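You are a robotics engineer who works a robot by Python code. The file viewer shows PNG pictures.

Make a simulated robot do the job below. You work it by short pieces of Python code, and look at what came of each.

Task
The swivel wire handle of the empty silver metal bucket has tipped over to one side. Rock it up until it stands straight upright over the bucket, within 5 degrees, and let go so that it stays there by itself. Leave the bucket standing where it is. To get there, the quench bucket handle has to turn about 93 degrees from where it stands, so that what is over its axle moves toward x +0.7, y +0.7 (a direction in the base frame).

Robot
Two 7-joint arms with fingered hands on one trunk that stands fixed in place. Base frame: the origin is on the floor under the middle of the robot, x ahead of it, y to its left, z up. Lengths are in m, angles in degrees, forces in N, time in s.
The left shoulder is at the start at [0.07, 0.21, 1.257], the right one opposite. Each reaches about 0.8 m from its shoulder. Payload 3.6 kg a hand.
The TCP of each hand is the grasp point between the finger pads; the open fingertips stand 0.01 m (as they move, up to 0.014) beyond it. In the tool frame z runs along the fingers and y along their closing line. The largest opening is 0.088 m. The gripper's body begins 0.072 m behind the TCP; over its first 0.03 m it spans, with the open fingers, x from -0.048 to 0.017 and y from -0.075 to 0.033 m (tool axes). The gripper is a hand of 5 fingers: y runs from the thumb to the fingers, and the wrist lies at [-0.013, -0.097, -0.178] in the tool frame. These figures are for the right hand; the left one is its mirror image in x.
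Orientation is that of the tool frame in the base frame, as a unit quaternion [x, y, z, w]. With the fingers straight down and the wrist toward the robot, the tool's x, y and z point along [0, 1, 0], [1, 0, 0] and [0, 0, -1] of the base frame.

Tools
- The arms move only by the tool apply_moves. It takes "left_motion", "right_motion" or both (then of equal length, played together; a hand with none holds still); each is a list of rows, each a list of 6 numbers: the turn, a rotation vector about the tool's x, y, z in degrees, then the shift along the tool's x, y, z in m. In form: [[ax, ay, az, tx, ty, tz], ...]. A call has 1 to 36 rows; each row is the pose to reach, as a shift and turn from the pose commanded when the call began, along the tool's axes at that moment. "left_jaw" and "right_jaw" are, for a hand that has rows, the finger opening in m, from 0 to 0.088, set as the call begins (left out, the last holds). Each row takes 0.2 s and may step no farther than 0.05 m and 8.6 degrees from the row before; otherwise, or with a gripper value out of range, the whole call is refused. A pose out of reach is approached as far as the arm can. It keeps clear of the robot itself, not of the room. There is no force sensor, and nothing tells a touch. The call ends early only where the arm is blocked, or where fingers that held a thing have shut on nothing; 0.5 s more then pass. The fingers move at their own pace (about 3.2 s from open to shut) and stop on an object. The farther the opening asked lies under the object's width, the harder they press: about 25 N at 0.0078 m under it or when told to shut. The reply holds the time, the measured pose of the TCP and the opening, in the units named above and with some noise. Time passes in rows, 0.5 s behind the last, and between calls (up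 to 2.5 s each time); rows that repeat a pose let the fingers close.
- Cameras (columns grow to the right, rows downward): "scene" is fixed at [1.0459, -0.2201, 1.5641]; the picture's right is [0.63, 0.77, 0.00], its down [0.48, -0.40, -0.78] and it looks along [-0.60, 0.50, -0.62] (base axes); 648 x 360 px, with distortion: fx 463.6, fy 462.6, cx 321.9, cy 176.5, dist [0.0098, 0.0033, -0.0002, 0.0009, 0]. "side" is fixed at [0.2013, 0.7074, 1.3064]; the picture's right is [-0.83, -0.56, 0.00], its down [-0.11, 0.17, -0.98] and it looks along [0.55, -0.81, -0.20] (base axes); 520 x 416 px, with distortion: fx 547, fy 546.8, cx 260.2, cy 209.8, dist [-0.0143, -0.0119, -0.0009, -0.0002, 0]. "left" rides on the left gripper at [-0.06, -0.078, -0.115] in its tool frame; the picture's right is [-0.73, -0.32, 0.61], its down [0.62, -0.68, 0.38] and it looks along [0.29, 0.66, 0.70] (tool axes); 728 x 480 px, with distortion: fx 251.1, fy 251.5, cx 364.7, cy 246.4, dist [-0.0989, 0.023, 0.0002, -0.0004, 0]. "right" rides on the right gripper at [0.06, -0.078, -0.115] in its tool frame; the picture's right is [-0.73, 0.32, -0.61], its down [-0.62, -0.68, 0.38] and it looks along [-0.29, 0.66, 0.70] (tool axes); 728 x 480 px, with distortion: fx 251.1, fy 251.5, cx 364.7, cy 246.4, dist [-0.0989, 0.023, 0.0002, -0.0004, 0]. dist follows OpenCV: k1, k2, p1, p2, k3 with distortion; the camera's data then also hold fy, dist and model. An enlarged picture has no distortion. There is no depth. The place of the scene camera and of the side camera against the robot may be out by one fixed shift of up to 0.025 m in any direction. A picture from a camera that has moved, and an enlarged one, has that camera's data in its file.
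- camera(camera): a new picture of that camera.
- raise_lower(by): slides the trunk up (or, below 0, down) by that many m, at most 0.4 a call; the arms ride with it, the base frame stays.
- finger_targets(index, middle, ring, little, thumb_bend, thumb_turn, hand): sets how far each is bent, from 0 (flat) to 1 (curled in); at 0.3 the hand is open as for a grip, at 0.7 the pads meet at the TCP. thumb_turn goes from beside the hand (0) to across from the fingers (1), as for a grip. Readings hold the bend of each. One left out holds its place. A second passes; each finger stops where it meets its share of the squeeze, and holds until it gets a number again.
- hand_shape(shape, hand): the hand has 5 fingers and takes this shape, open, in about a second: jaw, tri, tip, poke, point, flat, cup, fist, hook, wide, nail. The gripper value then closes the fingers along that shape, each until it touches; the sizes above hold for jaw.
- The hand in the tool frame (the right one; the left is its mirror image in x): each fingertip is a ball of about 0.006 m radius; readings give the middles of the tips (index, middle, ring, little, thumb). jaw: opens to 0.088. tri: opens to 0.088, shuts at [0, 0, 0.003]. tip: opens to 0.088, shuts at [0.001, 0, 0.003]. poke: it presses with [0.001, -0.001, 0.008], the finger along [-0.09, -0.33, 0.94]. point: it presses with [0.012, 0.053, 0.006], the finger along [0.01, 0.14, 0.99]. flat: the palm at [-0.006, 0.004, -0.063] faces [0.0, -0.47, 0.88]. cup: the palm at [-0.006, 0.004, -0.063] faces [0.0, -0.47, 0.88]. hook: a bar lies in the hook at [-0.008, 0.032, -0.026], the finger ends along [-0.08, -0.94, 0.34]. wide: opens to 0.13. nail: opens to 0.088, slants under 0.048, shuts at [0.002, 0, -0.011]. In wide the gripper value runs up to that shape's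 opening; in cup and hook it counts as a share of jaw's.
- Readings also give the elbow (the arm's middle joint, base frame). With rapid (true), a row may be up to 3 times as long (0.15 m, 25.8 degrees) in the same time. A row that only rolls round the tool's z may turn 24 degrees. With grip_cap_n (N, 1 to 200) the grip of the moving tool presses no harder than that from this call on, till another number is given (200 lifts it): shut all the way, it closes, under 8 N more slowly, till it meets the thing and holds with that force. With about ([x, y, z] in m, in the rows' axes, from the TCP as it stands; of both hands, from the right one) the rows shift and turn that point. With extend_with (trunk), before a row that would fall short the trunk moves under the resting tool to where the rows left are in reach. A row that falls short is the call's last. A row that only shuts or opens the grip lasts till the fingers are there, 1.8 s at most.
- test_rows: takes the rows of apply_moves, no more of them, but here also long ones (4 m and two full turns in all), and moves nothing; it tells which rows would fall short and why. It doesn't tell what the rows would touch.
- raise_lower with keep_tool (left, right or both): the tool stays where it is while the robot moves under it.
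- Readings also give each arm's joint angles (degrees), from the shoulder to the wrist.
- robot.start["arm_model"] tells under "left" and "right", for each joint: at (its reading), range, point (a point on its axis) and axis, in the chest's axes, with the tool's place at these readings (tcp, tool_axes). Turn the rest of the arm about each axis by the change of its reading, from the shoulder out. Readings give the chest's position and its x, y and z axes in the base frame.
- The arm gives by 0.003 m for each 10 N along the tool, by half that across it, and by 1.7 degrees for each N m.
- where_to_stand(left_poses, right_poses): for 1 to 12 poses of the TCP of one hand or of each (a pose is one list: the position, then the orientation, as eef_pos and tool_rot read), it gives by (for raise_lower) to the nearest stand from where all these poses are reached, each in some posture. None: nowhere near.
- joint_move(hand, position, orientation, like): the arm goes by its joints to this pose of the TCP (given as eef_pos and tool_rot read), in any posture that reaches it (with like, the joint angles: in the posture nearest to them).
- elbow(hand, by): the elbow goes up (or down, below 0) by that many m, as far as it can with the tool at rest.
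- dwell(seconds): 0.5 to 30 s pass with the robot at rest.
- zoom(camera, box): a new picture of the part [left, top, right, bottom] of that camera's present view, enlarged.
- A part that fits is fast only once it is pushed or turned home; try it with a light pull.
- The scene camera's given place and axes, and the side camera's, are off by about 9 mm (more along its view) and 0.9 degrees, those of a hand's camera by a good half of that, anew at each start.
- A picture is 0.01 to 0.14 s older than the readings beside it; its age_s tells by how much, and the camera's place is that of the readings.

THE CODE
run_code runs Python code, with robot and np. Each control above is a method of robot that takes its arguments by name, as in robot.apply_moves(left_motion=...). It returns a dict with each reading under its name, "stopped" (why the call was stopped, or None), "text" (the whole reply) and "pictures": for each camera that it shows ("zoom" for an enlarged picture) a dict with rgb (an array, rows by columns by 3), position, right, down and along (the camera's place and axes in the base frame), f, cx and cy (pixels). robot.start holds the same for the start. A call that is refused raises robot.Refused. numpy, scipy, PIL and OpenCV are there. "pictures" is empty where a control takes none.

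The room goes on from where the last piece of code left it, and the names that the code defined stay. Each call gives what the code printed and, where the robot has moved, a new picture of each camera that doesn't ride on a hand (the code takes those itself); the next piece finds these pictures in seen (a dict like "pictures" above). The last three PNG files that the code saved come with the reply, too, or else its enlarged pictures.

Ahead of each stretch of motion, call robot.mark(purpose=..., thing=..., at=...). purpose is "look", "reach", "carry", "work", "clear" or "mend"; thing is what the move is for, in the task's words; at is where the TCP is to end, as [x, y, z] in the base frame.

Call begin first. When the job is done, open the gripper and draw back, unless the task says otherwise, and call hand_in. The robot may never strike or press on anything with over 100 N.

Request:
begin()

```text
The code runs in /workdir/runs/start0.
t: 0.0
left_eef_pos: [0.4851, 0.2619, 1.2706]
left_tool_rot: [0.707, 0.707, 0.0, 0.0]
left_finger_gap: 0.0876
left_shape: jaw
left_bend: [0.3, 0.3, 0.3, 0.3, 0.3, 0.97]
left_fingertips: [[-0.005, 0.0489, 0.0022], [0.0093, 0.0503, 0.0019], [0.0228, 0.0497, 0.0004], [0.0361, 0.0477, -0.0157], [0.0, -0.0504, 0.0014]]
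left_joint angles: [-15.8, 127.4, 35.1, 113.9, 102.1, -60.5, 47.6]
left_elbow: [0.1472, 0.4455, 1.4413]
right_eef_pos: [0.5483, -0.1497, 1.1961]
right_tool_rot: [0.708, 0.706, 0.0, 0.0]
right_finger_gap: 0.0876
right_shape: jaw
right_bend: [0.3, 0.3, 0.3, 0.3, 0.3, 0.97]
right_fingertips: [[0.0049, 0.0493, 0.0022], [-0.009, 0.0506, 0.0033], [-0.0226, 0.0496, 0.0007], [-0.0359, 0.0478, -0.0163], [0.0, -0.0501, 0.0011]]
right_joint angles: [108.6, 45.2, -91.6, 107.9, -107.1, 80.2, -115.6]
right_elbow: [0.2954, -0.407, 1.3324]
trunk travel left (down, up): [-0.793, 0.147]
chest position: [0.0034, -0.0004, 1.2573]
chest axes: [[1.0, 0.0004, -0.0025], [-0.0004, 1.0, -0.0003], [0.0025, 0.0003, 1.0]]
at 0 s; pictures: scene, side
```

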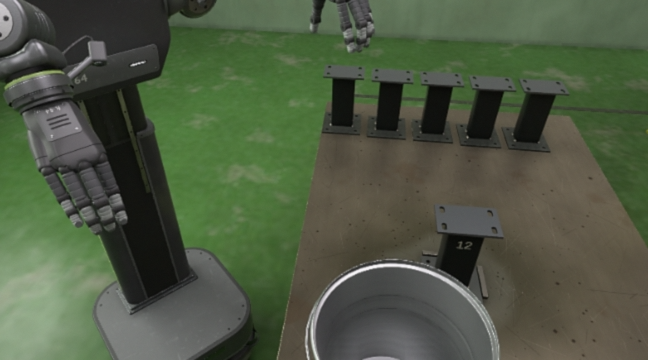

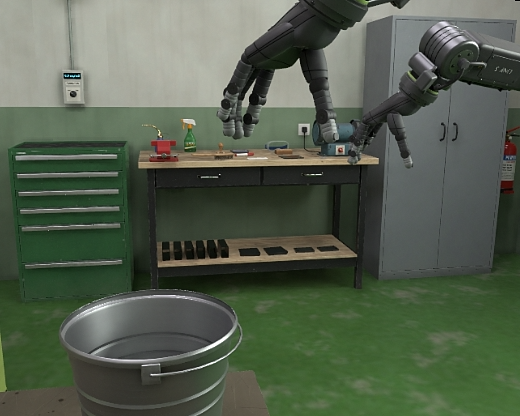

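```python
from PIL import Image
print({k:(v if k not in('pictures',) else None) for k,v in robot.start.items()})
P0=robot.start['pictures']
for k,v in P0.items(): print(k,{a:b for a,b in v.items() if a!='rgb'})
def save(p,name,s=1):
    im=Image.fromarray(np.asarray(p['rgb']).astype(np.uint8))
    if s!=1: im=im.resize((int(im.width*s),int(im.height*s)),Image.LANCZOS)
    im.save(name)
r=robot.zoom(camera='side',box=[45,265,255,416]); zs=r['pictures']['zoom']; print({a:b for a,b in zs.items() if a!='rgb'},zs['rgb'].shape)
save(zs,'zs.png')
L0=robot.camera(camera='left')['pictures']['left']; save(L0,'l.png')
R0=robot.camera(camera='right')['pictures']['right']; save(R0,'r.png')
print({a:b for a,b in L0.items() if a!='rgb'})
print({a:b for a,b in R0.items() if a!='rgb'})
```

```text
{'stopped': None, 'text': 't: 0.0\nleft_eef_pos: [0.4851, 0.2619, 1.2706]\nleft_tool_rot: [0.707, 0.707, 0.0, 0.0]\nleft_finger_gap: 0.0876\nleft_shape: jaw\nleft_bend: [0.3, 0.3, 0.3, 0.3, 0.3, 0.97]\nleft_fingertips: [[-0.005, 0.0489, 0.0022], [0.0093, 0.0503, 0.0019], [0.0228, 0.0497, 0.0004], [0.0361, 0.0477, -0.0157], [0.0, -0.0504, 0.0014]]\nleft_joint angles: [-15.8, 127.4, 35.1, 113.9, 102.1, -60.5, 47.6]\nleft_elbow: [0.1472, 0.4455, 1.4413]\nright_eef_pos: [0.5483, -0.1497, 1.1961]\nright_tool_rot: [0.708, 0.706, 0.0, 0.0]\nright_finger_gap: 0.0876\nright_shape: jaw\nright_bend: [0.3, 0.3, 0.3, 0.3, 0.3, 0.97]\nright_fingertips: [[0.0049, 0.0493, 0.0022], [-0.009, 0.0506, 0.0033], [-0.0226, 0.0496, 0.0007], [-0.0359, 0.0478, -0.0163], [0.0, -0.0501, 0.0011]]\nright_joint angles: [108.6, 45.2, -91.6, 107.9, -107.1, 80.2, -115.6]\nright_elbow: [0.2954, -0.407, 1.3324]\ntrunk travel left (down, up): [-0.793, 0.147]\nchest position: [0.0034, -0.0004, 1.2573]\nchest axes: [[1.0, 0.0004, -0.0025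], [-0.0004, 1.0, -0.0003], [0.0025, 0.0003, 1.0]]', 't': 0.0, 'left_eef_pos': [0.4851, 0.2619, 1.2706], 'left_tool_rot': [0.707, 0.707, 0.0, 0.0], 'left_finger_gap': 0.0876, 'left_shape': 'jaw', 'left_bend': [0.3, 0.3, 0.3, 0.3, 0.3, 0.97], 'left_fingertips': [[-0.005, 0.0489, 0.0022], [0.0093, 0.0503, 0.0019], [0.0228, 0.0497, 0.0004], [0.0361, 0.0477, -0.0157], [0.0, -0.0504, 0.0014]], 'left_joint angles': [-15.8, 127.4, 35.1, 113.9, 102.1, -60.5, 47.6], 'left_elbow': [0.1472, 0.4455, 1.4413], 'right_eef_pos': [0.5483, -0.1497, 1.1961], 'right_tool_rot': [0.708, 0.706, 0.0, 0.0], 'right_finger_gap': 0.0876, 'right_shape': 'jaw', 'right_bend': [0.3, 0.3, 0.3, 0.3, 0.3, 0.97], 'right_fingertips': [[0.0049, 0.0493, 0.0022], [-0.009, 0.0506, 0.0033], [-0.0226, 0.0496, 0.0007], [-0.0359, 0.0478, -0.0163], [0.0, -0.0501, 0.0011]], 'right_joint angles': [108.6, 45.2, -91.6, 107.9, -107.1, 80.2, -115.6], 'right_elbow': [0.2954, -0.407, 1.3324], 'trunk travel left (down, up)': [-0.793, 0.147], 'chest position': [0.0034, -0.0004, 1.2573], 'chest axes': [[1.0, 0.0004, -0.0025], [-0.0004, 1.0, -0.0003], [0.0025, 0.0003, 1.0]], 'pictures': None, 'arm_model': {'left': {'at': [-15.8, 127.44, 35.14, 113.92, 102.07, -60.49, 47.63], 'range': [[-66.0, 170.0], [-23.0, 147.0], [-147.0, 147.0], [2.0, 144.0], [-164.0, 164.0], [-81.0, 81.0], [-172.0, 172.0]], 'point': [[0.0668, 0.1419, 0.0004], [0.0668, 0.2099, 0.0004], [0.0819, 0.2829, 0.0543], [0.1436, 0.4432, 0.1864], [0.2301, 0.4004, 0.2012], [0.3818, 0.2732, 0.1938], [0.4151, 0.2733, 0.15]], 'axis': [[0.0, -1.0, -0.0003], [0.9629, 0.0001, -0.2698], [-0.164, -0.7938, -0.5857], [0.3791, 0.4974, -0.7803], [-0.7659, 0.6418, 0.0371], [-0.587, -0.6747, -0.4474], [-0.6054, -0.001, 0.7959]], 'slides': [False, False, False, False, False, False,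 False], 'tcp': [0.4795, 0.2608, 0.0164], 'tool_axes': [[-0.0014, 1.0, 0.0002], [1.0, 0.0014, 0.0045], [0.0045, 0.0002, -1.0]]}, 'right': {'at': [108.61, 45.17, -91.64, 107.86, -107.15, 80.15, -115.56], 'range': [[-66.0, 170.0], [-23.0, 147.0], [-147.0, 147.0], [2.0, 144.0], [-164.0, 164.0], [-81.0, 81.0], [-172.0, 172.0]], 'point': [[0.0668, -0.1428, 0.0003], [0.0668, -0.2107, 0.0002], [0.1282, -0.276, 0.0211], [0.2914, -0.4078, 0.0755], [0.3572, -0.3384, 0.095], [0.445, -0.1625, 0.1191], [0.4783, -0.1625, 0.0753]], 'axis': [[0.0, -1.0, -0.0003], [0.3215, 0.0003, -0.9469], [0.6675, -0.7093, 0.2264], [-0.3021, 0.0199, 0.9531], [0.443, 0.8882, 0.1219], [-0.7176, 0.4327, -0.5458], [0.6053, -0.0002, -0.796]], 'slides': [False, False, False, False, False, False, False], 'tcp': [0.5426, -0.1499, -0.0583], 'tool_axes': [[0.0012, 1.0, 0.0007], [1.0, -0.0012, 0.0044], [0.0044, 0.0007, -1.0]]}}}
scene {'position': array([ 1.0459, -0.2201,  1.5641]), 'right': array([0.6346, 0.7728, 0.    ]), 'down': array([ 0.4813, -0.3952, -0.7824]), 'along': array([-0.6047,  0.4965, -0.6228]), 'f': 463.6, 'cx': 321.9, 'cy': 176.5, 'fy': 462.6, 'dist': array([ 0.0098,  0.0033, -0.0002,  0.0009,  0.    ]), 'model': 'radial', 'age_s': 0.095}
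right {'position': array([ 0.4704, -0.0879,  1.3114]), 'right': array([ 0.3232, -0.7262,  0.6067]), 'down': array([-0.6821, -0.6232, -0.3826]), 'along': array([ 0.6559, -0.2901, -0.6969]), 'f': 251.1, 'cx': 364.7, 'cy': 246.4, 'fy': 251.5, 'dist': array([-0.0989,  0.023 ,  0.0002, -0.0004,  0.    ]), 'model': 'radial', 'age_s': 0.03}
left {'position': array([0.4068, 0.2007, 1.3839]), 'right': array([-0.3227, -0.7267, -0.6064]), 'down': array([-0.6823,  0.6227, -0.3831]), 'along': array([ 0.656 ,  0.2902, -0.6967]), 'f': 251.1, 'cx': 364.7, 'cy': 246.4, 'fy': 251.5, 'dist': array([-0.0989,  0.023 ,  0.0002, -0.0004,  0.    ]), 'model': 'radial', 'age_s': 0.026}
side {'position': array([0.2013, 0.7074, 1.3064]), 'right': array([-0.8306, -0.5569,  0.    ]), 'down': array([-0.1133,  0.169 , -0.9791]), 'along': array([ 0.5453, -0.8132, -0.2035]), 'f': 547.0, 'cx': 260.2, 'cy': 209.8, 'fy': 546.8, 'dist': array([-0.0143, -0.0119, -0.0009, -0.0002,  0.    ]), 'model': 'radial', 'age_s': 0.104}
{'position': array([0.2013, 0.7074, 1.3064]), 'right': array([-0.8306, -0.5569,  0.    ]), 'down': array([-0.1133,  0.169 , -0.9791]), 'along': array([ 0.5453, -0.8132, -0.2035]), 'f': 1346.3, 'cx': 532.7, 'cy': -102.3, 'age_s': 0.104} (417, 520, 3)
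{'position': array([0.4068, 0.2007, 1.3839]), 'right': array([-0.3227, -0.7267, -0.6064]), 'down': array([-0.6823,  0.6227, -0.3831]), 'along': array([ 0.656 ,  0.2902, -0.6967]), 'f': 251.1, 'cx': 364.7, 'cy': 246.4, 'fy': 251.5, 'dist': array([-0.0989,  0.023 ,  0.0002, -0.0004,  0.    ]), 'model': 'radial', 'age_s': 0.026}
{'position': array([ 0.4704, -0.0879,  1.3114]), 'right': array([ 0.3232, -0.7262,  0.6067]), 'down': array([-0.6821, -0.6232, -0.3826]), 'along': array([ 0.6559, -0.2901, -0.6969]), 'f': 251.1, 'cx': 364.7, 'cy': 246.4, 'fy': 251.5, 'dist': array([-0.0989,  0.023 ,  0.0002, -0.0004,  0.    ]), 'model': 'radial', 'age_s': 0.03}
at 0 s; pictures: zs.png, l.png, r.png
```

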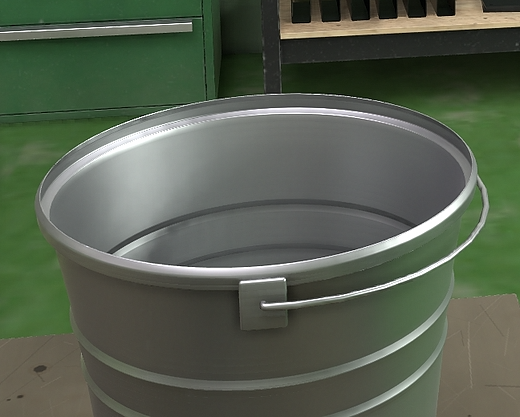

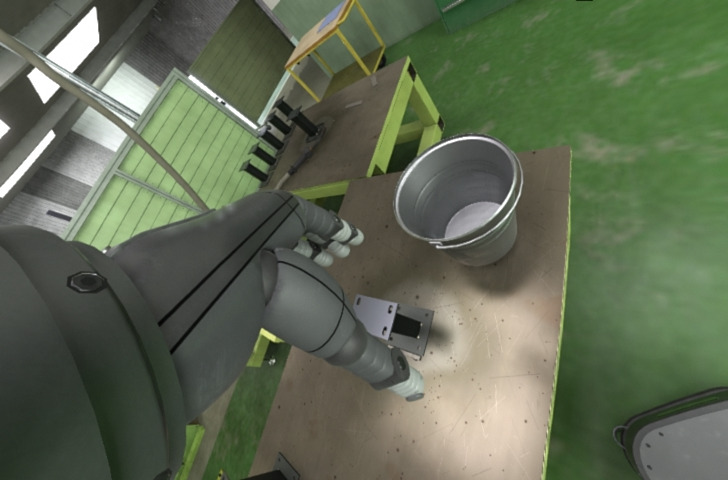

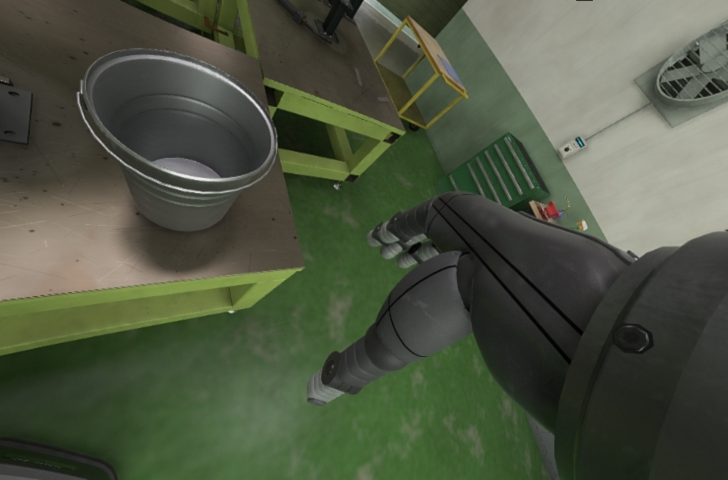

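```python
def Z(cam,box):
    p=robot.zoom(camera=cam,box=box)['pictures']['zoom']; print({a:b for a,b in p.items() if a!='rgb'},p['rgb'].shape); return p
zl=Z('left',[355,125,570,270]); save(zl,'zl.png',1.5)
zr=Z('right',[30,35,330,235]); save(zr,'zr.png',1.5)
zc=Z('scene',[290,235,515,360]); save(zc,'zc.png',1.5)
```

```text
{'position': array([0.4068, 0.2007, 1.3839]), 'right': array([-0.3227, -0.7267, -0.6064]), 'down': array([-0.6823,  0.6227, -0.3831]), 'along': array([ 0.656 ,  0.2902, -0.6967]), 'f': 766.5, 'cx': 38.1, 'cy': 402.2, 'age_s': 0.026} (479, 728, 3)
{'position': array([ 0.4704, -0.0879,  1.3114]), 'right': array([ 0.3232, -0.7262,  0.6067]), 'down': array([-0.6821, -0.6232, -0.3826]), 'along': array([ 0.6559, -0.2901, -0.6969]), 'f': 539.2, 'cx': 802.5, 'cy': 502.8, 'age_s': 0.03} (479, 728, 3)
{'position': array([ 1.0459, -0.2201,  1.5641]), 'right': array([0.6346, 0.7728, 0.    ]), 'down': array([ 0.4813, -0.3952, -0.7824]), 'along': array([-0.6047,  0.4965, -0.6228]), 'f': 1331.3, 'cx': 93.4, 'cy': -168.1, 'age_s': 0.095} (359, 648, 3)
at 0 s; pictures: zl.png, zr.png, zc.png
```

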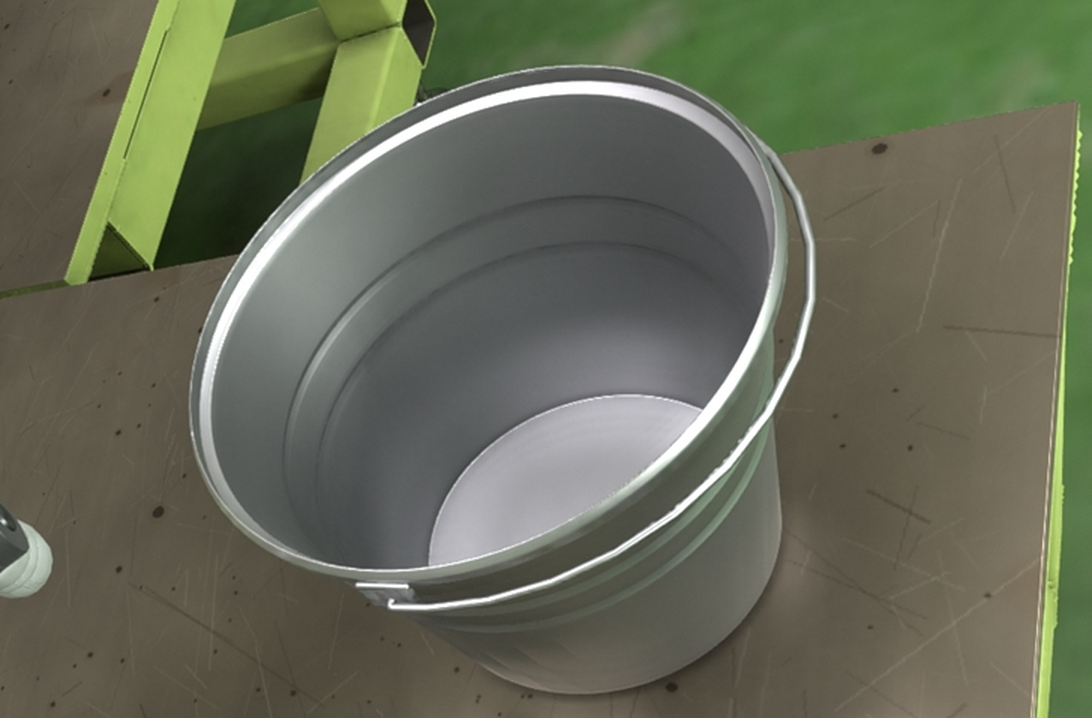

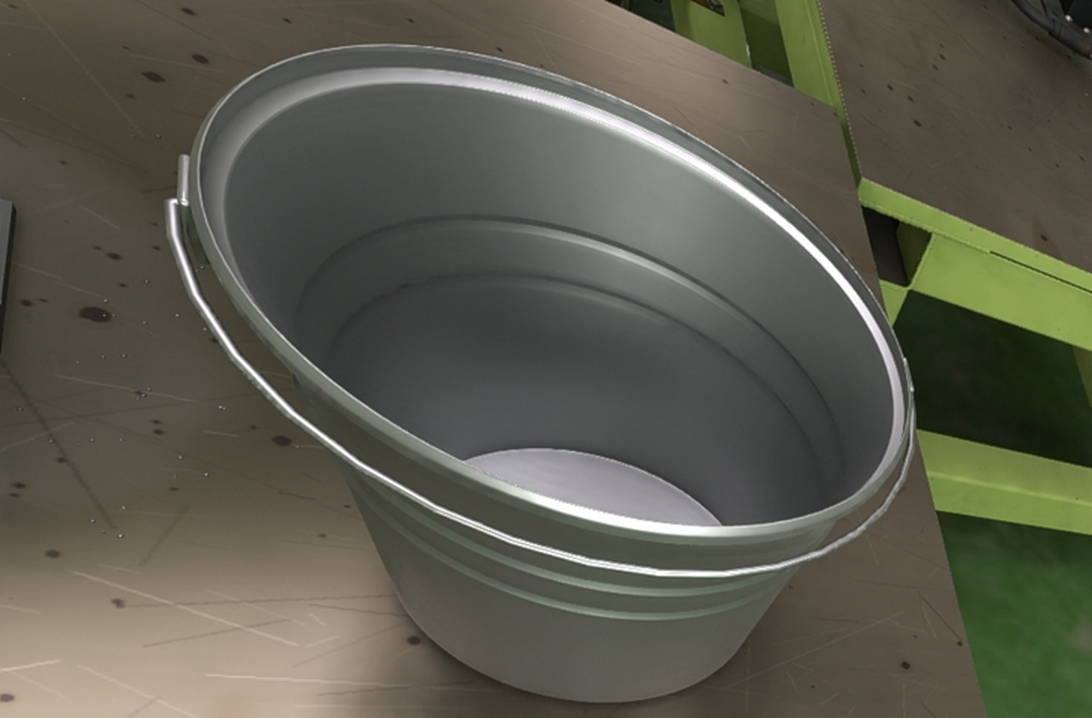

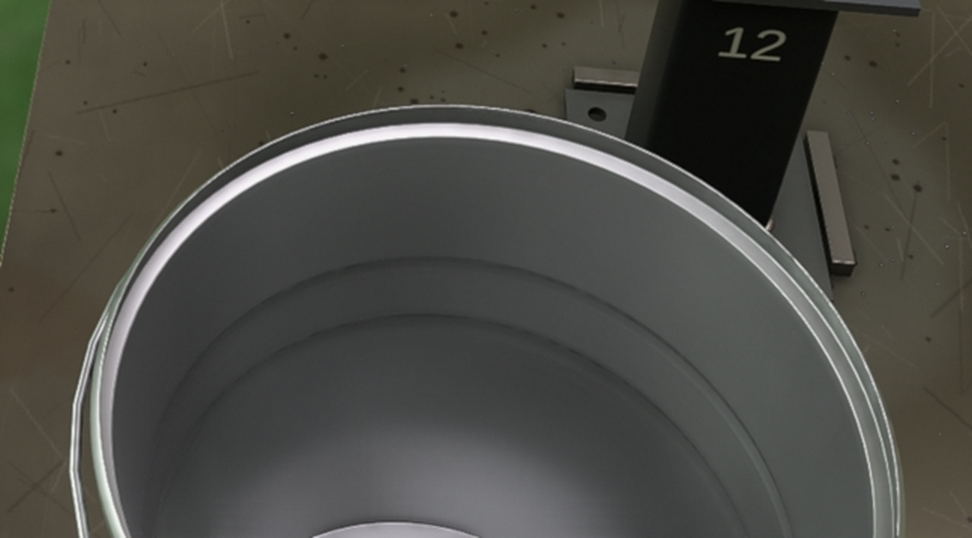

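```python
from scipy.optimize import least_squares
from scipy.spatial.transform import Rotation as Rot
from PIL import ImageDraw
import cv2
def camR(p): return np.array([p['right'],p['down'],p['along']])
def proj(p,X,d=None):
    X=np.atleast_2d(X); R=camR(p); c=np.array(p['position'])
    if d is not None:
        c=c+d[:3]; R=R@Rot.from_rotvec(d[3:]).as_matrix().T
    q=(X-c)@R.T; x=q[:,0]/q[:,2]; y=q[:,1]/q[:,2]
    if 'dist' in p:
        k1,k2,p1,p2,k3=p['dist']; r2=x*x+y*y; s=1+k1*r2+k2*r2*r2
        x,y=x*s+2*p1*x*y+p2*(r2+2*x*x), y*s+p1*(r2+2*y*y)+2*p2*x*y
    return np.c_[p['f']*x+p['cx'],p.get('fy',p['f'])*y+p['cy']]
def un(pts,s): return (np.array(pts,float)+.5)/s-.5
obs={
'l':(zl,un([(192,400),(205,330),(240,255),(300,187),(370,133),(450,90),(520,71),(590,65),(650,73),(710,100),(775,280),(750,340),(700,413),(640,475),(560,527),(490,555),(430,567),(370,570),(310,560)],1.5),
  un([(440,606),(495,599),(555,580),(612,553),(670,517),(725,467),(768,415),(797,355),(812,295),(809,240),(797,195),(770,152)],1.5),un([(392,606)],1.5)),
'r':(zr,un([(200,140),(230,92),(290,58),(380,44),(470,52),(560,77),(650,113),(740,168),(820,240),(880,315),(890,460),(850,497),(790,519),(720,525),(620,514),(530,491),(460,460),(380,413),(300,350),(240,280),(205,210)],1.5),
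  un([(175,240),(195,295),(235,355),(290,413),(355,463),(440,510),(530,546),(620,567),(700,574),(770,568),(825,552),(865,525),(893,493),(908,455),(912,420)],1.5),un([(171,204)],1.5)),
'c':(zc,un([(130,275),(180,207),(250,153),(340,116),(440,104),(540,114),(640,148),(740,207),(820,288),(875,385),(898,490)],1.5),un([(82,535),(75,470),(78,405),(92,345),(115,295)],1.5),None),
's':(zs,un([(38,200),(60,160),(120,123),(200,101),(280,93),(360,98),(430,117),(470,150),(465,190),(420,225),(350,251),(270,266),(200,268),(120,258),(65,235)],1),un([(300,303),(350,295),(400,281),(440,262),(470,238),(485,212),(483,190)],1),un([(265,306)],1))}
th=np.linspace(0,2*np.pi,721); ph=np.linspace(0,np.pi,361)
def rim(m): return np.c_[m[0]+m[3]*np.cos(th),m[1]+m[3]*np.sin(th),np.full_like(th,m[2])]
def handle(m,el=None,ph=ph):
    # m: cx cy zr Rr yaw zh a b elev
    el=m[8] if el is None else el
    u=np.array([np.cos(m[4]),np.sin(m[4]),0]); ax=np.array([-u[1],u[0],0])
    d=-u*np.cos(el)+np.array([0,0,1])*np.sin(el)
    return np.array([m[0],m[1],m[5]])+np.outer(m[6]*np.cos(ph),ax)+np.outer(m[7]*np.sin(ph),d)
def cd(curve,pts):
    out=[]
    for q in pts:
        i=np.argmin(((curve-q)**2).sum(1)); i=min(max(i,1),len(curve)-2)
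        t=curve[i+1]-curve[i-1]; t/=np.linalg.norm(t); e=q-curve[i]; out.append(t[0]*e[1]-t[1]*e[0])
    return np.array(out)
sig={'l':(.003,.005),'r':(.003,.005),'c':(.012,.01),'s':(.012,.01)}
def res(x):
    m=x[:9]; o=[]
    for i,(k,(p,a,b,e)) in enumerate(obs.items()):
        d=x[9+6*i:15+6*i]
        o+=list(cd(proj(p,rim(m),d),a))+list(cd(proj(p,handle(m),d),b))
        if e is not None: o+=list(proj(p,handle(m)[0],d)[0]-e[0])
        o+=list(d[:3]/sig[k][0])+list(d[3:]/sig[k][1])
    return np.array(o)
x0=np.r_[0.75,0.1,1.03,.13,np.pi/4,1.0,.14,.15,-.05,np.zeros(24)]
s=least_squares(res,x0,x_scale=.01,loss='soft_l1'); m=s.x[:9]; X=s.x
print(m,np.degrees(m[[4,8]]),np.sqrt(np.mean(s.fun**2))); print(s.x[9:].reshape(4,6).round(4))
print(np.sqrt(np.diag(np.linalg.inv(s.jac.T@s.jac)))[:9])
def overlay(p,curves,name,d=None,s=1.5):
    im=Image.fromarray(p['rgb'].astype(np.uint8)); im=im.resize((int(im.width*s),int(im.height*s)),Image.LANCZOS); D=ImageDraw.Draw(im)
    for c,col in curves:
        for q in (proj(p,c,d)+.5)*s-.5: D.ellipse([q[0]-1,q[1]-1,q[0]+1,q[1]+1],fill=col)
    im.save(name)
for i,k in enumerate(obs):
    if k!='c': overlay(obs[k][0],[(rim(m)[::8],'red'),(handle(m)[::8],'blue')],f'o{k}.png',X[9+6*i:15+6*i])
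```

```text
[ 0.80121849  0.13954976  0.95065731  0.13587677  0.7980176   0.93184347
  0.14542976  0.14513409 -0.05641761] [45.72304022 -3.23249107] 0.7479213051420495
[[ 0.0012  0.0003  0.0005 -0.0056  0.      0.0047]
 [-0.0005 -0.0013 -0.0002 -0.0036 -0.0063 -0.008 ]
 [-0.0113  0.0104 -0.0054  0.0021  0.0007  0.0004]
 [-0.0009  0.0088  0.      0.0037  0.0093  0.0056]]
[0.00586194 0.00326063 0.00605542 0.00182685 0.00709603 0.00623262
 0.00200965 0.00196763 0.00582622]
at 0 s; pictures: ol.png, or.png, os.png
```

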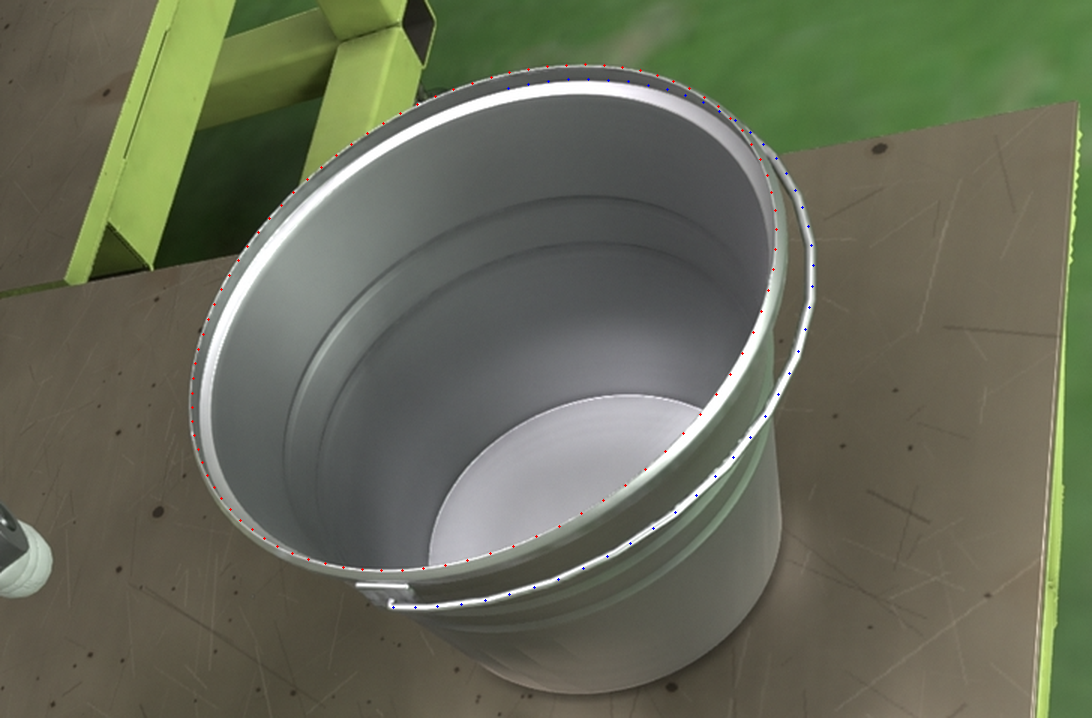

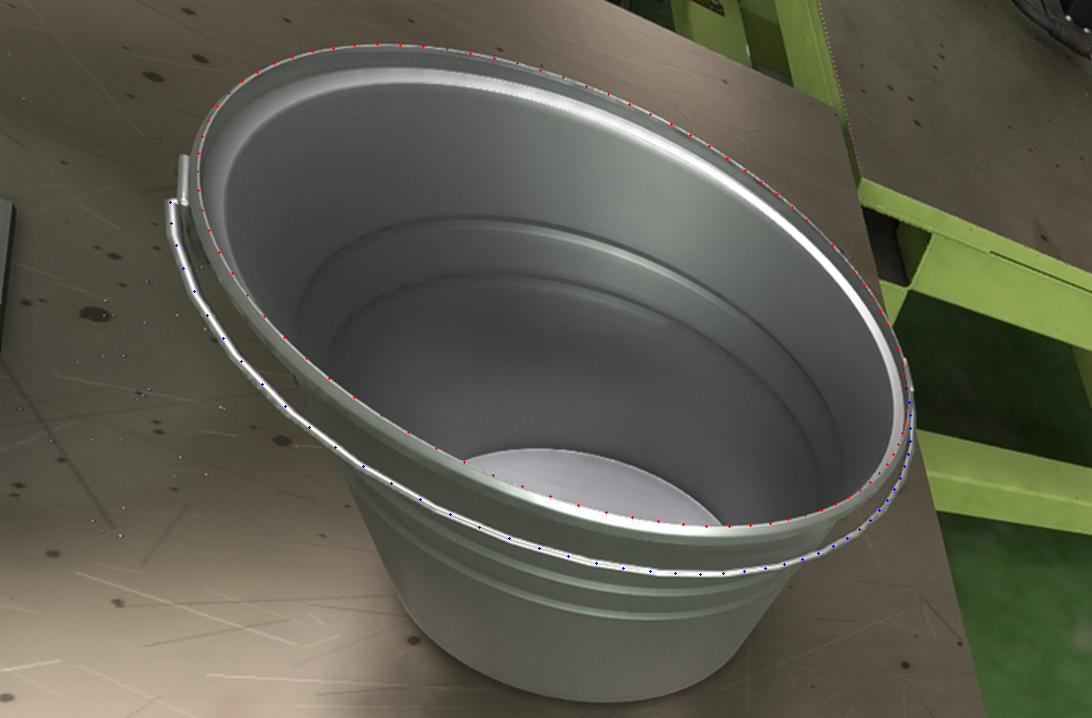

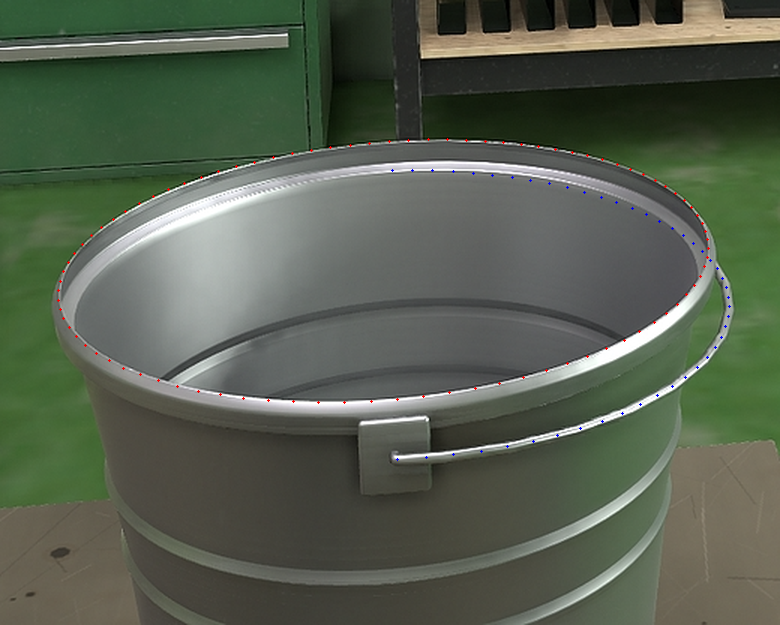

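```python
def ray(p,uv,d=None):
    K=np.array([[p['f'],0,p['cx']],[0,p.get('fy',p['f']),p['cy']],[0,0,1]])
    q=cv2.undistortPoints(np.array([[uv]],float),K,np.array(p.get('dist',np.zeros(5)),float))[0,0]
    R=camR(p); c=np.array(p['position'])
    if d is not None: c=c+d[:3]; R=R@Rot.from_rotvec(d[3:]).as_matrix().T
    v=R.T@np.r_[q,1]; return c,v/np.linalg.norm(v)
def tri(rs):
    A=sum(np.eye(3)-np.outer(v,v) for c,v in rs); b=sum((np.eye(3)-np.outer(v,v))@c for c,v in rs); return np.linalg.solve(A,b)
def onz(r,z): c,v=r; return c+v*(z-c[2])/v[2]
dl,dr,dc,ds=X[9:].reshape(4,6)
print('stand top',tri([ray(P0['scene'],(469,221),dc),ray(L0,(374,317),dl)]))
cor=tri([ray(L0,(570,146),dl),ray(R0,(303,267),dr)]); print('table corner',cor)
for uv in [(278,360),(327,105),(568,116)]: print(onz(ray(P0['scene'],uv,dc),cor[2]))
for uv in [(342,125),(386,130),(527,140),(455,285)]: print('stand',onz(ray(P0['scene'],uv,dc),cor[2]))
up=np.array([0,0,1.])
def pose(m,phi,el,rad=0.,tang=0.,pitch=0.):
    # left hand on the wire phi deg from the apex toward the near lug; handle elevation el
    u=np.array([np.cos(m[4]),np.sin(m[4]),0]); ax=np.array([-u[1],u[0],0]); e=np.radians(el); f=np.radians(phi)
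    d=-u*np.cos(e)+up*np.sin(e); n=u*np.sin(e)+up*np.cos(e)
    r=d*np.cos(f)+ax*np.sin(f)
    p=np.array([m[0],m[1],m[5]])+(m[7]+rad)*r+tang*n
    R=np.c_[np.cross(n,-r),n,-r]@Rot.from_euler('x',pitch,degrees=True).as_matrix()
    return p,Rot.from_matrix(R)
for phi in (15,22.5,30,37.5,45):
    ps=[list(pose(m,phi,-3,.06)[0])+list(pose(m,phi,-3,.06)[1].as_quat())]+[list(pose(m,phi,e)[0])+list(pose(m,phi,e)[1].as_quat()) for e in (-3,15,30,45,60,75,90)]+[list(pose(m,phi,90,.06)[0])+list(pose(m,phi,90,.06)[1].as_quat())]
    print(phi,robot.where_to_stand(left_poses=[[float(a) for a in p] for p in ps])['text'])
```

```text
stand top [0.68446189 0.47200129 0.87877177]
table corner [ 0.848177   -0.2110963   0.68158218]
[0.58760518 0.04306457 0.68158218]
[-0.14484999  0.78413317  0.68158218]
[0.47176648 1.4090374  0.68158218]
stand [-0.00233003  0.73436981  0.68158218]
stand [0.11936427 0.83143413 0.68158218]
stand [0.46443394 1.15398929 0.68158218]
stand [0.69545106 0.47386685 0.68158218]
15 by: None
22.5 by: None
30 by: -0.2
37.5 by: -0.2
45 by: -0.2
at 0 s; pictures: scene, side
```

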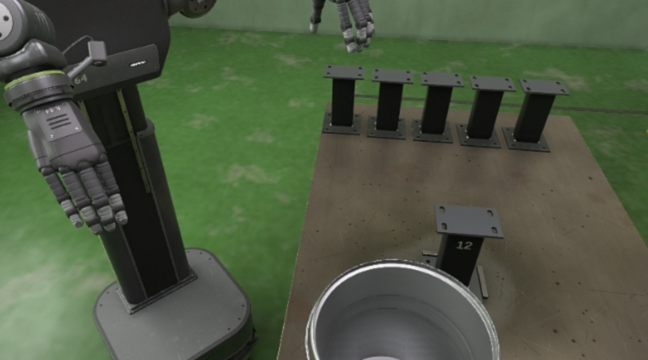

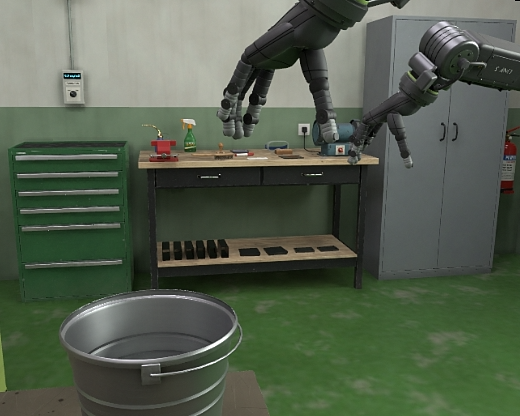

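```python
AM=robot.start['arm_model']['left']
at=np.array(AM['at']); rng=np.array(AM['range']); pts=np.array(AM['point']); axs=np.array(AM['axis'])
def fk(q,dz=0):
    R=np.eye(3); t=np.zeros(3); J=[]
    for i in range(7):
        J.append(R@pts[i]+t)
        Ri=Rot.from_rotvec(axs[i]/np.linalg.norm(axs[i])*np.radians(q[i]-at[i])).as_matrix()
        t=t+R@(pts[i]-Ri@pts[i]); R=R@Ri
    o=np.array([.0034,-.0004,1.2573+dz])
    return R@np.array(AM['tcp'])+t+o, R@np.array(AM['tool_axes']).T, np.array(J)+o
def ik(p,Rr,q0,dz):
    def f(q):
        a,B,_=fk(q,dz)
        return np.r_[(a-p)*1000,(Rr.inv()*Rot.from_matrix(B)).as_rotvec()*300,(q-q0)*.003,((q-rng.mean(1))/(np.ptp(rng,axis=1)/2))**3*.5]
    s=least_squares(f,np.clip(q0,rng[:,0]+1,rng[:,1]-1),bounds=(rng[:,0],rng[:,1])); return s.x,np.linalg.norm(s.fun[:6])
from scipy.spatial.transform import Slerp
for dz in (-.12,-.16,-.2):
  for phi in (30,):
    print(dz,phi); q=at.copy(); p0,R0_,_=fk(q,dz); Rg=pose(m,phi,18)[1]
    p1=pose(m,phi,-3,.05)[0]; sl=Slerp([0,1],Rot.concatenate([Rot.from_matrix(R0_),Rg]))
    seq=[(p0+(p1-p0)*t,sl(t)) for t in np.linspace(.2,1,5)]+[(pose(m,phi,-3)[0],Rg)]+[pose(m,phi,e) for e in (18,40,60,75,90)]+[pose(m,phi,90,.05)]
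    for p,Rr in seq:
        q,e=ik(p,Rr,q,dz); J=fk(q,dz)[2]; print('  ',q.round(0),round(e,2),J[3].round(2),J[5].round(2))
```

```text
-0.12 30
   [-25. 128.  37. 127.  68. -55.  81.] 0.0 [0.18 0.44 1.31] [0.37 0.23 1.25]
   [-41. 136.  40. 132.  34. -67. 114.] 0.0 [0.24 0.41 1.3 ] [0.36 0.18 1.17]
   [-55. 147.  38. 127.  14. -81. 133.] 21.15 [0.3  0.36 1.27] [0.38 0.15 1.08]
   [-66. 147.  40. 118.  -2. -81. 137.] 88.14 [0.32 0.36 1.23] [0.41 0.16 1.04]
   [-66. 147.  36. 115. -10. -81. 142.] 173.56 [0.32 0.36 1.23] [0.42 0.17 1.02]
   [-66. 147.  35. 112. -10. -81. 143.] 167.82 [0.32 0.36 1.23] [0.44 0.18 1.02]
   [-66. 147.  39. 110. -10. -81. 140.] 142.25 [0.32 0.36 1.23] [0.45 0.17 1.04]
   [-66. 147.  49. 109.  10. -80. 141.] 81.47 [0.32 0.36 1.23] [0.45 0.14 1.08]
   [-66. 147.  56.  99.  30. -68. 135.] 43.62 [0.32 0.36 1.23] [0.5  0.14 1.14]
   [-66. 147.  60.  87.  49. -58. 124.] 30.63 [0.32 0.36 1.24] [0.54 0.17 1.17]
   [-66. 147.  61.  75.  72. -51. 108.] 35.36 [0.32 0.36 1.24] [0.58 0.21 1.2 ]
   [-66. 147.  68.  71.  74. -58. 101.] 12.17 [0.32 0.35 1.24] [0.58 0.22 1.25]
-0.16 30
   [-24. 128.  38. 126.  70. -55.  80.] 0.0 [0.17 0.44 1.27] [0.37 0.23 1.22]
   [-39. 135.  41. 132.  37. -66. 112.] 0.0 [0.23 0.41 1.27] [0.36 0.18 1.14]
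   [-52. 147.  39. 128.  17. -81. 132.] 15.69 [0.29 0.36 1.25] [0.37 0.15 1.07]
   [-66. 147.  43. 117.  -0. -81. 133.] 78.6 [0.32 0.36 1.19] [0.42 0.15 1.01]
   [-66. 147.  40. 114. -10. -81. 139.] 154.83 [0.32 0.36 1.19] [0.43 0.16 1.  ]
   [-66. 147.  39. 111. -10. -81. 140.] 146.73 [0.32 0.36 1.19] [0.44 0.17 1.  ]
   [-66. 147.  43. 109.  -9. -81. 137.] 122.99 [0.32 0.36 1.19] [0.45 0.16 1.02]
   [-66. 147.  53. 108.  12. -81. 136.] 65.62 [0.32 0.36 1.19] [0.46 0.13 1.07]
   [-66. 147.  62.  97.  33. -70. 129.] 33.62 [0.32 0.35 1.2 ] [0.5  0.13 1.13]
   [-66. 147.  66.  85.  51. -62. 118.] 25.22 [0.32 0.35 1.2 ] [0.54 0.16 1.17]
   [-66. 147.  67.  72.  73. -56. 103.] 33.41 [0.32 0.35 1.2 ] [0.58 0.21 1.2 ]
   [-66. 147.  75.  68.  74. -63.  96.] 15.06 [0.32 0.35 1.2 ] [0.58 0.22 1.24]
-0.2 30
   [-23. 128.  38. 125.  72. -56.  78.] 0.0 [0.17 0.44 1.24] [0.37 0.23 1.19]
   [-36. 135.  41. 131.  40. -66. 109.] 0.0 [0.22 0.41 1.23] [0.36 0.18 1.12]
   [-49. 147.  40. 129.  20. -81. 130.] 9.94 [0.29 0.36 1.22] [0.37 0.14 1.05]
   [-64. 147.  46. 117.   3. -81. 130.] 72.16 [0.32 0.36 1.16] [0.42 0.14 1.  ]
   [-66. 147.  44. 113.  -9. -81. 135.] 138.22 [0.32 0.36 1.15] [0.44 0.15 0.98]
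   [-66. 147.  43. 109.  -9. -81. 137.] 127.44 [0.32 0.36 1.15] [0.45 0.16 0.98]
   [-66. 147.  47. 108.  -8. -81. 133.] 105.61 [0.32 0.36 1.15] [0.46 0.15 1.  ]
   [-66. 147.  59. 106.  13. -81. 131.] 52.85 [0.32 0.36 1.15] [0.47 0.12 1.06]
   [-66. 147.  68.  95.  35. -72. 122.] 27.37 [0.32 0.35 1.16] [0.51 0.13 1.12]
   [-66. 147.  73.  82.  53. -65. 111.] 23.92 [0.32 0.35 1.16] [0.54 0.16 1.17]
   [-66. 147.  74.  70.  73. -61.  98.] 35.44 [0.32 0.35 1.16] [0.58 0.21 1.19]
   [-66. 147.  82.  66.  73. -68.  92.] 21.82 [0.32 0.35 1.17] [0.57 0.22 1.24]
at 0 s; pictures: none, as the robot has not moved
```

```python
rs=np.random.RandomState(0)
def ik2(p,Rr,q0,dz,w=.001):
    def f(q):
        a,B,_=fk(q,dz)
        return np.r_[(a-p)*100,(Rr.inv()*Rot.from_matrix(B)).as_rotvec()*30,(q-q0)*w,((q-rng.mean(1))/(np.ptp(rng,axis=1)/2))**3*.3]
    s=least_squares(f,np.clip(q0,rng[:,0]+1,rng[:,1]-1),bounds=(rng[:,0],rng[:,1]),max_nfev=40); return s.x,np.linalg.norm(s.fun[:6])*10
for dz in (-.1,-.2):
    Rg=pose(m,30,18)[1]
    for nm,(p,Rr) in (('grasp',(pose(m,30,-3)[0],Rg)),('end',pose(m,30,90))):
        print(dz,nm)
        for i in range(8):
            q,e=ik2(p,Rr,rs.uniform(rng[:,0],rng[:,1]),dz)
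            if e<3: print('  ',q.round(0),round(e,2),fk(q,dz)[2][3].round(2))
```

```text
-0.1 grasp
   [ 26.   3. -38.  73. -95. -57. 110.] 0.04 [0.23 0.21 0.89]
   [ 28.   6. -43.  73. -91. -60. 110.] 0.17 [0.23 0.22 0.9 ]
   [ 27.   4. -40.  73. -93. -58. 110.] 0.04 [0.23 0.21 0.89]
   [ 20.  -9. -19.  73.  63.  43. -64.] 0.13 [0.2  0.15 0.88]
-0.1 end
   [ 65.  -8.  11.  62. -20. -80.  48.] 0.09 [0.36 0.17 1.06]
   [ 101.   28. -102.   62. -115.   58.  -79.] 0.02 [0.35 0.33 1.21]
   [ 95.  28. -91.  62.  58. -63.  98.] 0.16 [0.35 0.33 1.18]
   [  69.  -19.   31.   62.  143.   74. -142.] 0.09 [0.36 0.12 1.08]
-0.2 grasp
   [ 30.   5. -37.  89. -80. -55.  89.] 0.02 [0.24 0.22 0.8 ]
   [ 27.  -0. -30.  89.  94.  49. -92.] 0.02 [0.23 0.19 0.8 ]
   [ 28.   1. -32.  89.  96.  51. -92.] 0.02 [0.23 0.2  0.8 ]
   [ 28.   3. -34.  89.  98.  53. -92.] 0.02 [0.24 0.21 0.8 ]
   [ 30.   4. -36.  89. -80. -55.  89.] 0.03 [0.24 0.22 0.8 ]
-0.2 end
   [ 119.   20. -124.   54.   93.  -55.   92.] 0.07 [0.34 0.29 1.19]
   [ 114.   23. -109.   54.  -99.   61.  -89.] 0.02 [0.34 0.3  1.17]
   [ 110.   24. -102.   54.   75.  -64.   90.] 0.03 [0.35 0.31 1.15]
   [ 109.   24. -100.   54. -106.   65.  -90.] 0.21 [0.35 0.31 1.15]
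at 0 s; pictures: none, as the robot has not moved
```

```python
def P7(p,R): return [float(a) for a in list(p)+list(R.as_quat())]
phi=30
Rg=pose(m,phi,18)[1]
pre=pose(m,phi,-3,.05,.005)[0]
seq=[(pre,Rg),(pose(m,phi,-3)[0],Rg)]+[pose(m,phi,e) for e in (18,30,45,60,75,90)]+[pose(m,phi,90,.05)]
print(robot.where_to_stand(left_poses=[P7(*s_) for s_ in seq])['text'])
for dz in (0,-.08,-.15):
    print(dz); q=np.array([26,3,-38,73,-95,-57,110.]); qs=[]
    for p,Rr in seq:
        q,e=ik2(p,Rr,q,dz); qs.append(q); J=fk(q,dz)[2]; print('  ',q.round(0),round(e,2),J[3].round(2),J[5].round(2))
    for t in np.linspace(0,1,7):
        a,B,J=fk(at+(qs[0]-at)*t,dz); print('     jm',a.round(2),B[:,2].round(2),J[3].round(2),J[5].round(2))
```

```text
by: -0.1
0
   [  19.   -0.  -40.   61. -109.  -65.  127.] 0.05 [0.19 0.19 0.98] [0.42 0.03 0.88]
   [  30.   -2.  -42.   45. -106.  -66.  135.] 0.08 [0.24 0.18 1.  ] [0.47 0.05 0.88]
   [  28.    2.  -40.   60. -102.  -60.  124.] 0.04 [0.23 0.2  1.  ] [0.48 0.05 0.92]
   [ 26.   3. -35.  73. -83. -54. 107.] 0.02 [0.23 0.21 0.99] [0.48 0.06 0.98]
   [ 29.   3. -29.  82. -57. -55.  88.] 0.02 [0.24 0.21 1.  ] [0.5  0.07 1.06]
   [ 35.   2. -22.  83. -35. -61.  74.] 0.03 [0.27 0.21 1.02] [0.52 0.1  1.12]
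   [ 44.   4. -18.  77. -16. -69.  69.] 0.04 [0.3  0.22 1.06] [0.56 0.14 1.17]
   [ 58.  14. -30.  62.  11. -71.  75.] 0.13 [0.34 0.27 1.12] [0.61 0.19 1.21]
   [ 71.  30. -58.  70.  34. -72.  90.] 0.22 [0.34 0.34 1.18] [0.59 0.21 1.25]
     jm [0.48 0.26 1.27] [ 0.  0. -1.] [0.15 0.44 1.44] [0.39 0.27 1.45]
     jm [0.53 0.47 1.25] [ 0.3   0.07 -0.95] [0.11 0.5  1.35] [0.39 0.42 1.39]
     jm [0.51 0.63 1.15] [ 0.36  0.26 -0.9 ] [0.1  0.52 1.23] [0.39 0.52 1.27]
     jm [0.49 0.66 1.  ] [ 0.31  0.44 -0.84] [0.1  0.48 1.12] [0.39 0.52 1.1 ]
     jm [0.52 0.58 0.89] [ 0.36  0.56 -0.75] [0.13 0.41 1.03] [0.41 0.42 0.96]
     jm [0.58 0.37 0.85] [ 0.61  0.54 -0.58] [0.16 0.31 0.98] [0.43 0.24 0.88]
     jm [0.61 0.09 0.93] [ 0.93  0.24 -0.27] [0.19 0.19 0.98] [0.42 0.03 0.88]
-0.08
   [  17.    2.  -38.   81. -100.  -58.  109.] 0.03 [0.18 0.2  0.89] [0.42 0.03 0.88]
   [ 26.   2. -38.  69. -98. -58. 115.] 0.03 [0.23 0.2  0.91] [0.47 0.05 0.88]
   [ 27.   4. -37.  77. -92. -55. 105.] 0.02 [0.23 0.21 0.91] [0.48 0.05 0.92]
   [ 28.   2. -32.  86. -72. -54.  89.] 0.02 [0.24 0.21 0.92] [0.48 0.06 0.98]
   [ 33.  -0. -25.  91. -49. -60.  73.] 0.03 [0.26 0.2  0.94] [0.5  0.07 1.06]
   [ 41.  -3. -16.  88. -33. -68.  62.] 0.04 [0.29 0.19 0.96] [0.52 0.1  1.12]
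   [ 50.  -4.  -8.  79. -21. -76.  57.] 0.07 [0.32 0.18 1.01] [0.56 0.14 1.17]
   [ 63.   4. -11.  63.  -2. -81.  62.] 0.1 [0.36 0.23 1.06] [0.61 0.19 1.21]
   [ 68. -17.  27.  69. -33. -81.  36.] 0.1 [0.36 0.13 1.09] [0.59 0.21 1.25]
     jm [0.48 0.26 1.19] [ 0.  0. -1.] [0.15 0.44 1.36] [0.39 0.27 1.37]
     jm [0.53 0.44 1.17] [ 0.28  0.07 -0.96] [0.11 0.5  1.27] [0.39 0.41 1.31]
     jm [0.53 0.57 1.08] [ 0.38  0.22 -0.9 ] [0.1  0.52 1.16] [0.39 0.48 1.19]
     jm [0.52 0.6  0.95] [ 0.4   0.37 -0.84] [0.1  0.49 1.05] [0.39 0.48 1.05]
     jm [0.55 0.51 0.86] [ 0.47  0.46 -0.75] [0.12 0.42 0.96] [0.41 0.38 0.93]
     jm [0.6  0.33 0.84] [ 0.68  0.44 -0.58] [0.16 0.32 0.9 ] [0.43 0.22 0.87]
     jm [0.61 0.09 0.93] [ 0.93  0.24 -0.27] [0.18 0.2  0.89] [0.42 0.03 0.88]
-0.15
   [ 19.   3. -36.  93. -91. -55.  93.] 0.02 [0.19 0.21 0.83] [0.42 0.03 0.88]
   [ 27.   3. -36.  82. -89. -54.  99.] 0.02 [0.23 0.21 0.84] [0.47 0.05 0.88]
   [ 29.   4. -35.  88. -82. -53.  90.] 0.02 [0.24 0.21 0.85] [0.48 0.05 0.92]
   [ 32.   1. -30.  93. -63. -56.  75.] 0.02 [0.26 0.2  0.86] [0.48 0.06 0.98]
   [ 39.  -3. -22.  94. -45. -64.  61.] 0.04 [0.28 0.18 0.89] [0.5  0.07 1.06]
   [ 48.  -8. -12.  89. -33. -73.  53.] 0.06 [0.31 0.16 0.93] [0.52 0.1  1.12]
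   [ 59. -11.   1.  78. -26. -80.  48.] 0.08 [0.34 0.15 0.98] [0.56 0.14 1.17]
   [ 74. -14.  23.  59. -32. -80.  42.] 0.09 [0.37 0.14 1.05] [0.61 0.19 1.21]
   [ 84. -23.  46.  63. -50. -79.  29.] 0.1 [0.36 0.11 1.1 ] [0.59 0.21 1.25]
     jm [0.48 0.26 1.12] [ 0.  0. -1.] [0.15 0.44 1.29] [0.39 0.27 1.3 ]
     jm [0.52 0.43 1.1 ] [ 0.26  0.07 -0.96] [0.11 0.5  1.2 ] [0.38 0.4  1.24]
     jm [0.53 0.54 1.01] [ 0.38  0.19 -0.9 ] [0.1  0.52 1.09] [0.38 0.46 1.13]
     jm [0.54 0.55 0.9 ] [ 0.44  0.31 -0.85] [0.1  0.49 0.98] [0.39 0.45 1.  ]
     jm [0.57 0.47 0.83] [ 0.53  0.38 -0.76] [0.13 0.42 0.89] [0.41 0.36 0.9 ]
     jm [0.61 0.3  0.83] [ 0.72  0.36 -0.58] [0.16 0.32 0.84] [0.43 0.21 0.85]
     jm [0.61 0.09 0.93] [ 0.93  0.24 -0.27] [0.19 0.21 0.83] [0.42 0.03 0.88]
at 0 s; pictures: scene, side
```

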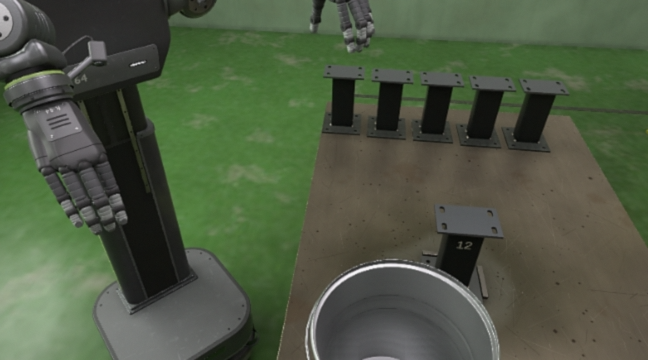

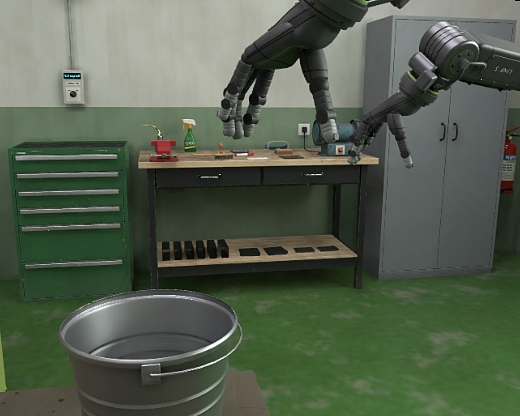

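```python
def rows(cur,seq):
    p0,R0_=cur
    return [[float(a) for a in np.r_[np.degrees((R0_.inv()*R).as_rotvec()),R0_.inv().apply(p-p0)]] for p,R in seq]
cur=(np.array(robot.start['left_eef_pos']),Rot.from_quat(robot.start['left_tool_rot']))
print(robot.test_rows(left_motion=rows(cur,seq[:1]))['text'])
print(robot.test_rows(left_motion=rows(cur,seq[1:2]))['text'])
hi=pose(m,phi,-3,.10)[0]+up*.11; print(hi)
print(robot.test_rows(left_motion=rows(cur,[(hi,Rg)]))['text'])
for s_ in seq: print(robot.where_to_stand(left_poses=[P7(*s_)])['text'])
```

```text
left hand would fall short: row 1 (row 1: joint 2, 6 at its end (1 is at the shoulder); short by 0.202 m and 39.0 degrees; another posture of the arm reaches the last pose; with extend_with the robot looks for a place from which the rows are in reach)
left fingertips at the last pose, as now bent (base frame): [[0.627, 0.093, 0.975], [0.624, 0.106, 0.974], [0.617, 0.119, 0.972], [0.598, 0.127, 0.973], [0.603, 0.075, 0.881]]
left hand would fall short: row 1 (row 1: joint 1, 2, 6 at its end (1 is at the shoulder); short by 0.193 m and 36.0 degrees; another posture of the arm reaches the last pose; with extend_with the robot looks for a place from which the rows are in reach)
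left fingertips at the last pose, as now bent (base frame): [[0.675, 0.106, 0.973], [0.672, 0.12, 0.971], [0.666, 0.133, 0.97], [0.646, 0.141, 0.97], [0.652, 0.089, 0.878]]
[0.56545972 0.07332978 1.03073295]
left hand would fall short: row 1 (row 1: joint 2, 6 at its end (1 is at the shoulder); short by 0.157 m and 39.0 degrees; another posture of the arm reaches the last pose; with extend_with the robot looks for a place from which the rows are in reach)
left fingertips at the last pose, as now bent (base frame): [[0.579, 0.079, 1.078], [0.576, 0.093, 1.077], [0.569, 0.106, 1.075], [0.55, 0.114, 1.076], [0.556, 0.062, 0.983]]
by: -0.1
by: -0.2
by: -0.2
by: -0.1
by: -0.1
by: -0.1
by: -0.1
by: 0.0
by: 0.0
at 0 s; pictures: scene, side
```

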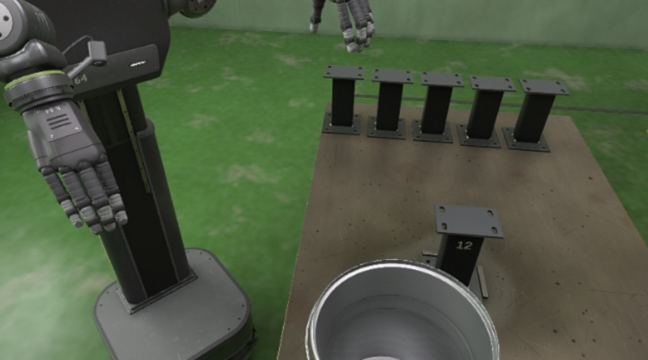

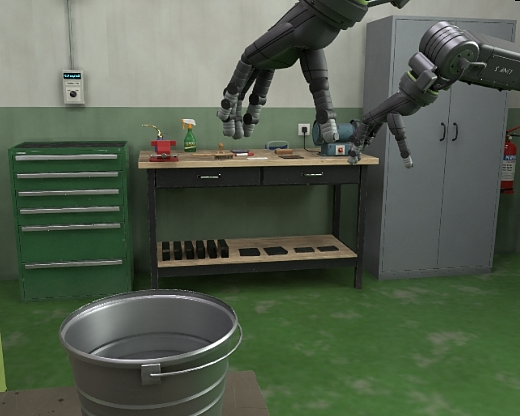

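```python
hi=pose(m,phi,-3,.085)[0]+up*.135
qh,e=ik2(hi,Rg,np.array([17,2,-38,81,-100,-58,109.]),0); print(hi,qh,e)
robot.mark(purpose='reach',thing='swivel wire handle of the bucket',at=[float(a) for a in hi])
try:
    r=robot.joint_move(hand='left',position=[float(a) for a in hi],orientation=[float(a) for a in Rg.as_quat()],like=[float(a) for a in qh]); print(r['text'])
except robot.Refused as e: print('refused',e)
```

```text
[0.57988604 0.07738185 1.05641281] [ 12.73901777   1.94419499 -37.31788727  95.8181992  -96.02835303
 -56.40529405  95.34629677] 0.021857172365440908
refused it found no way there; nothing moved
at 0 s; pictures: scene, side
```

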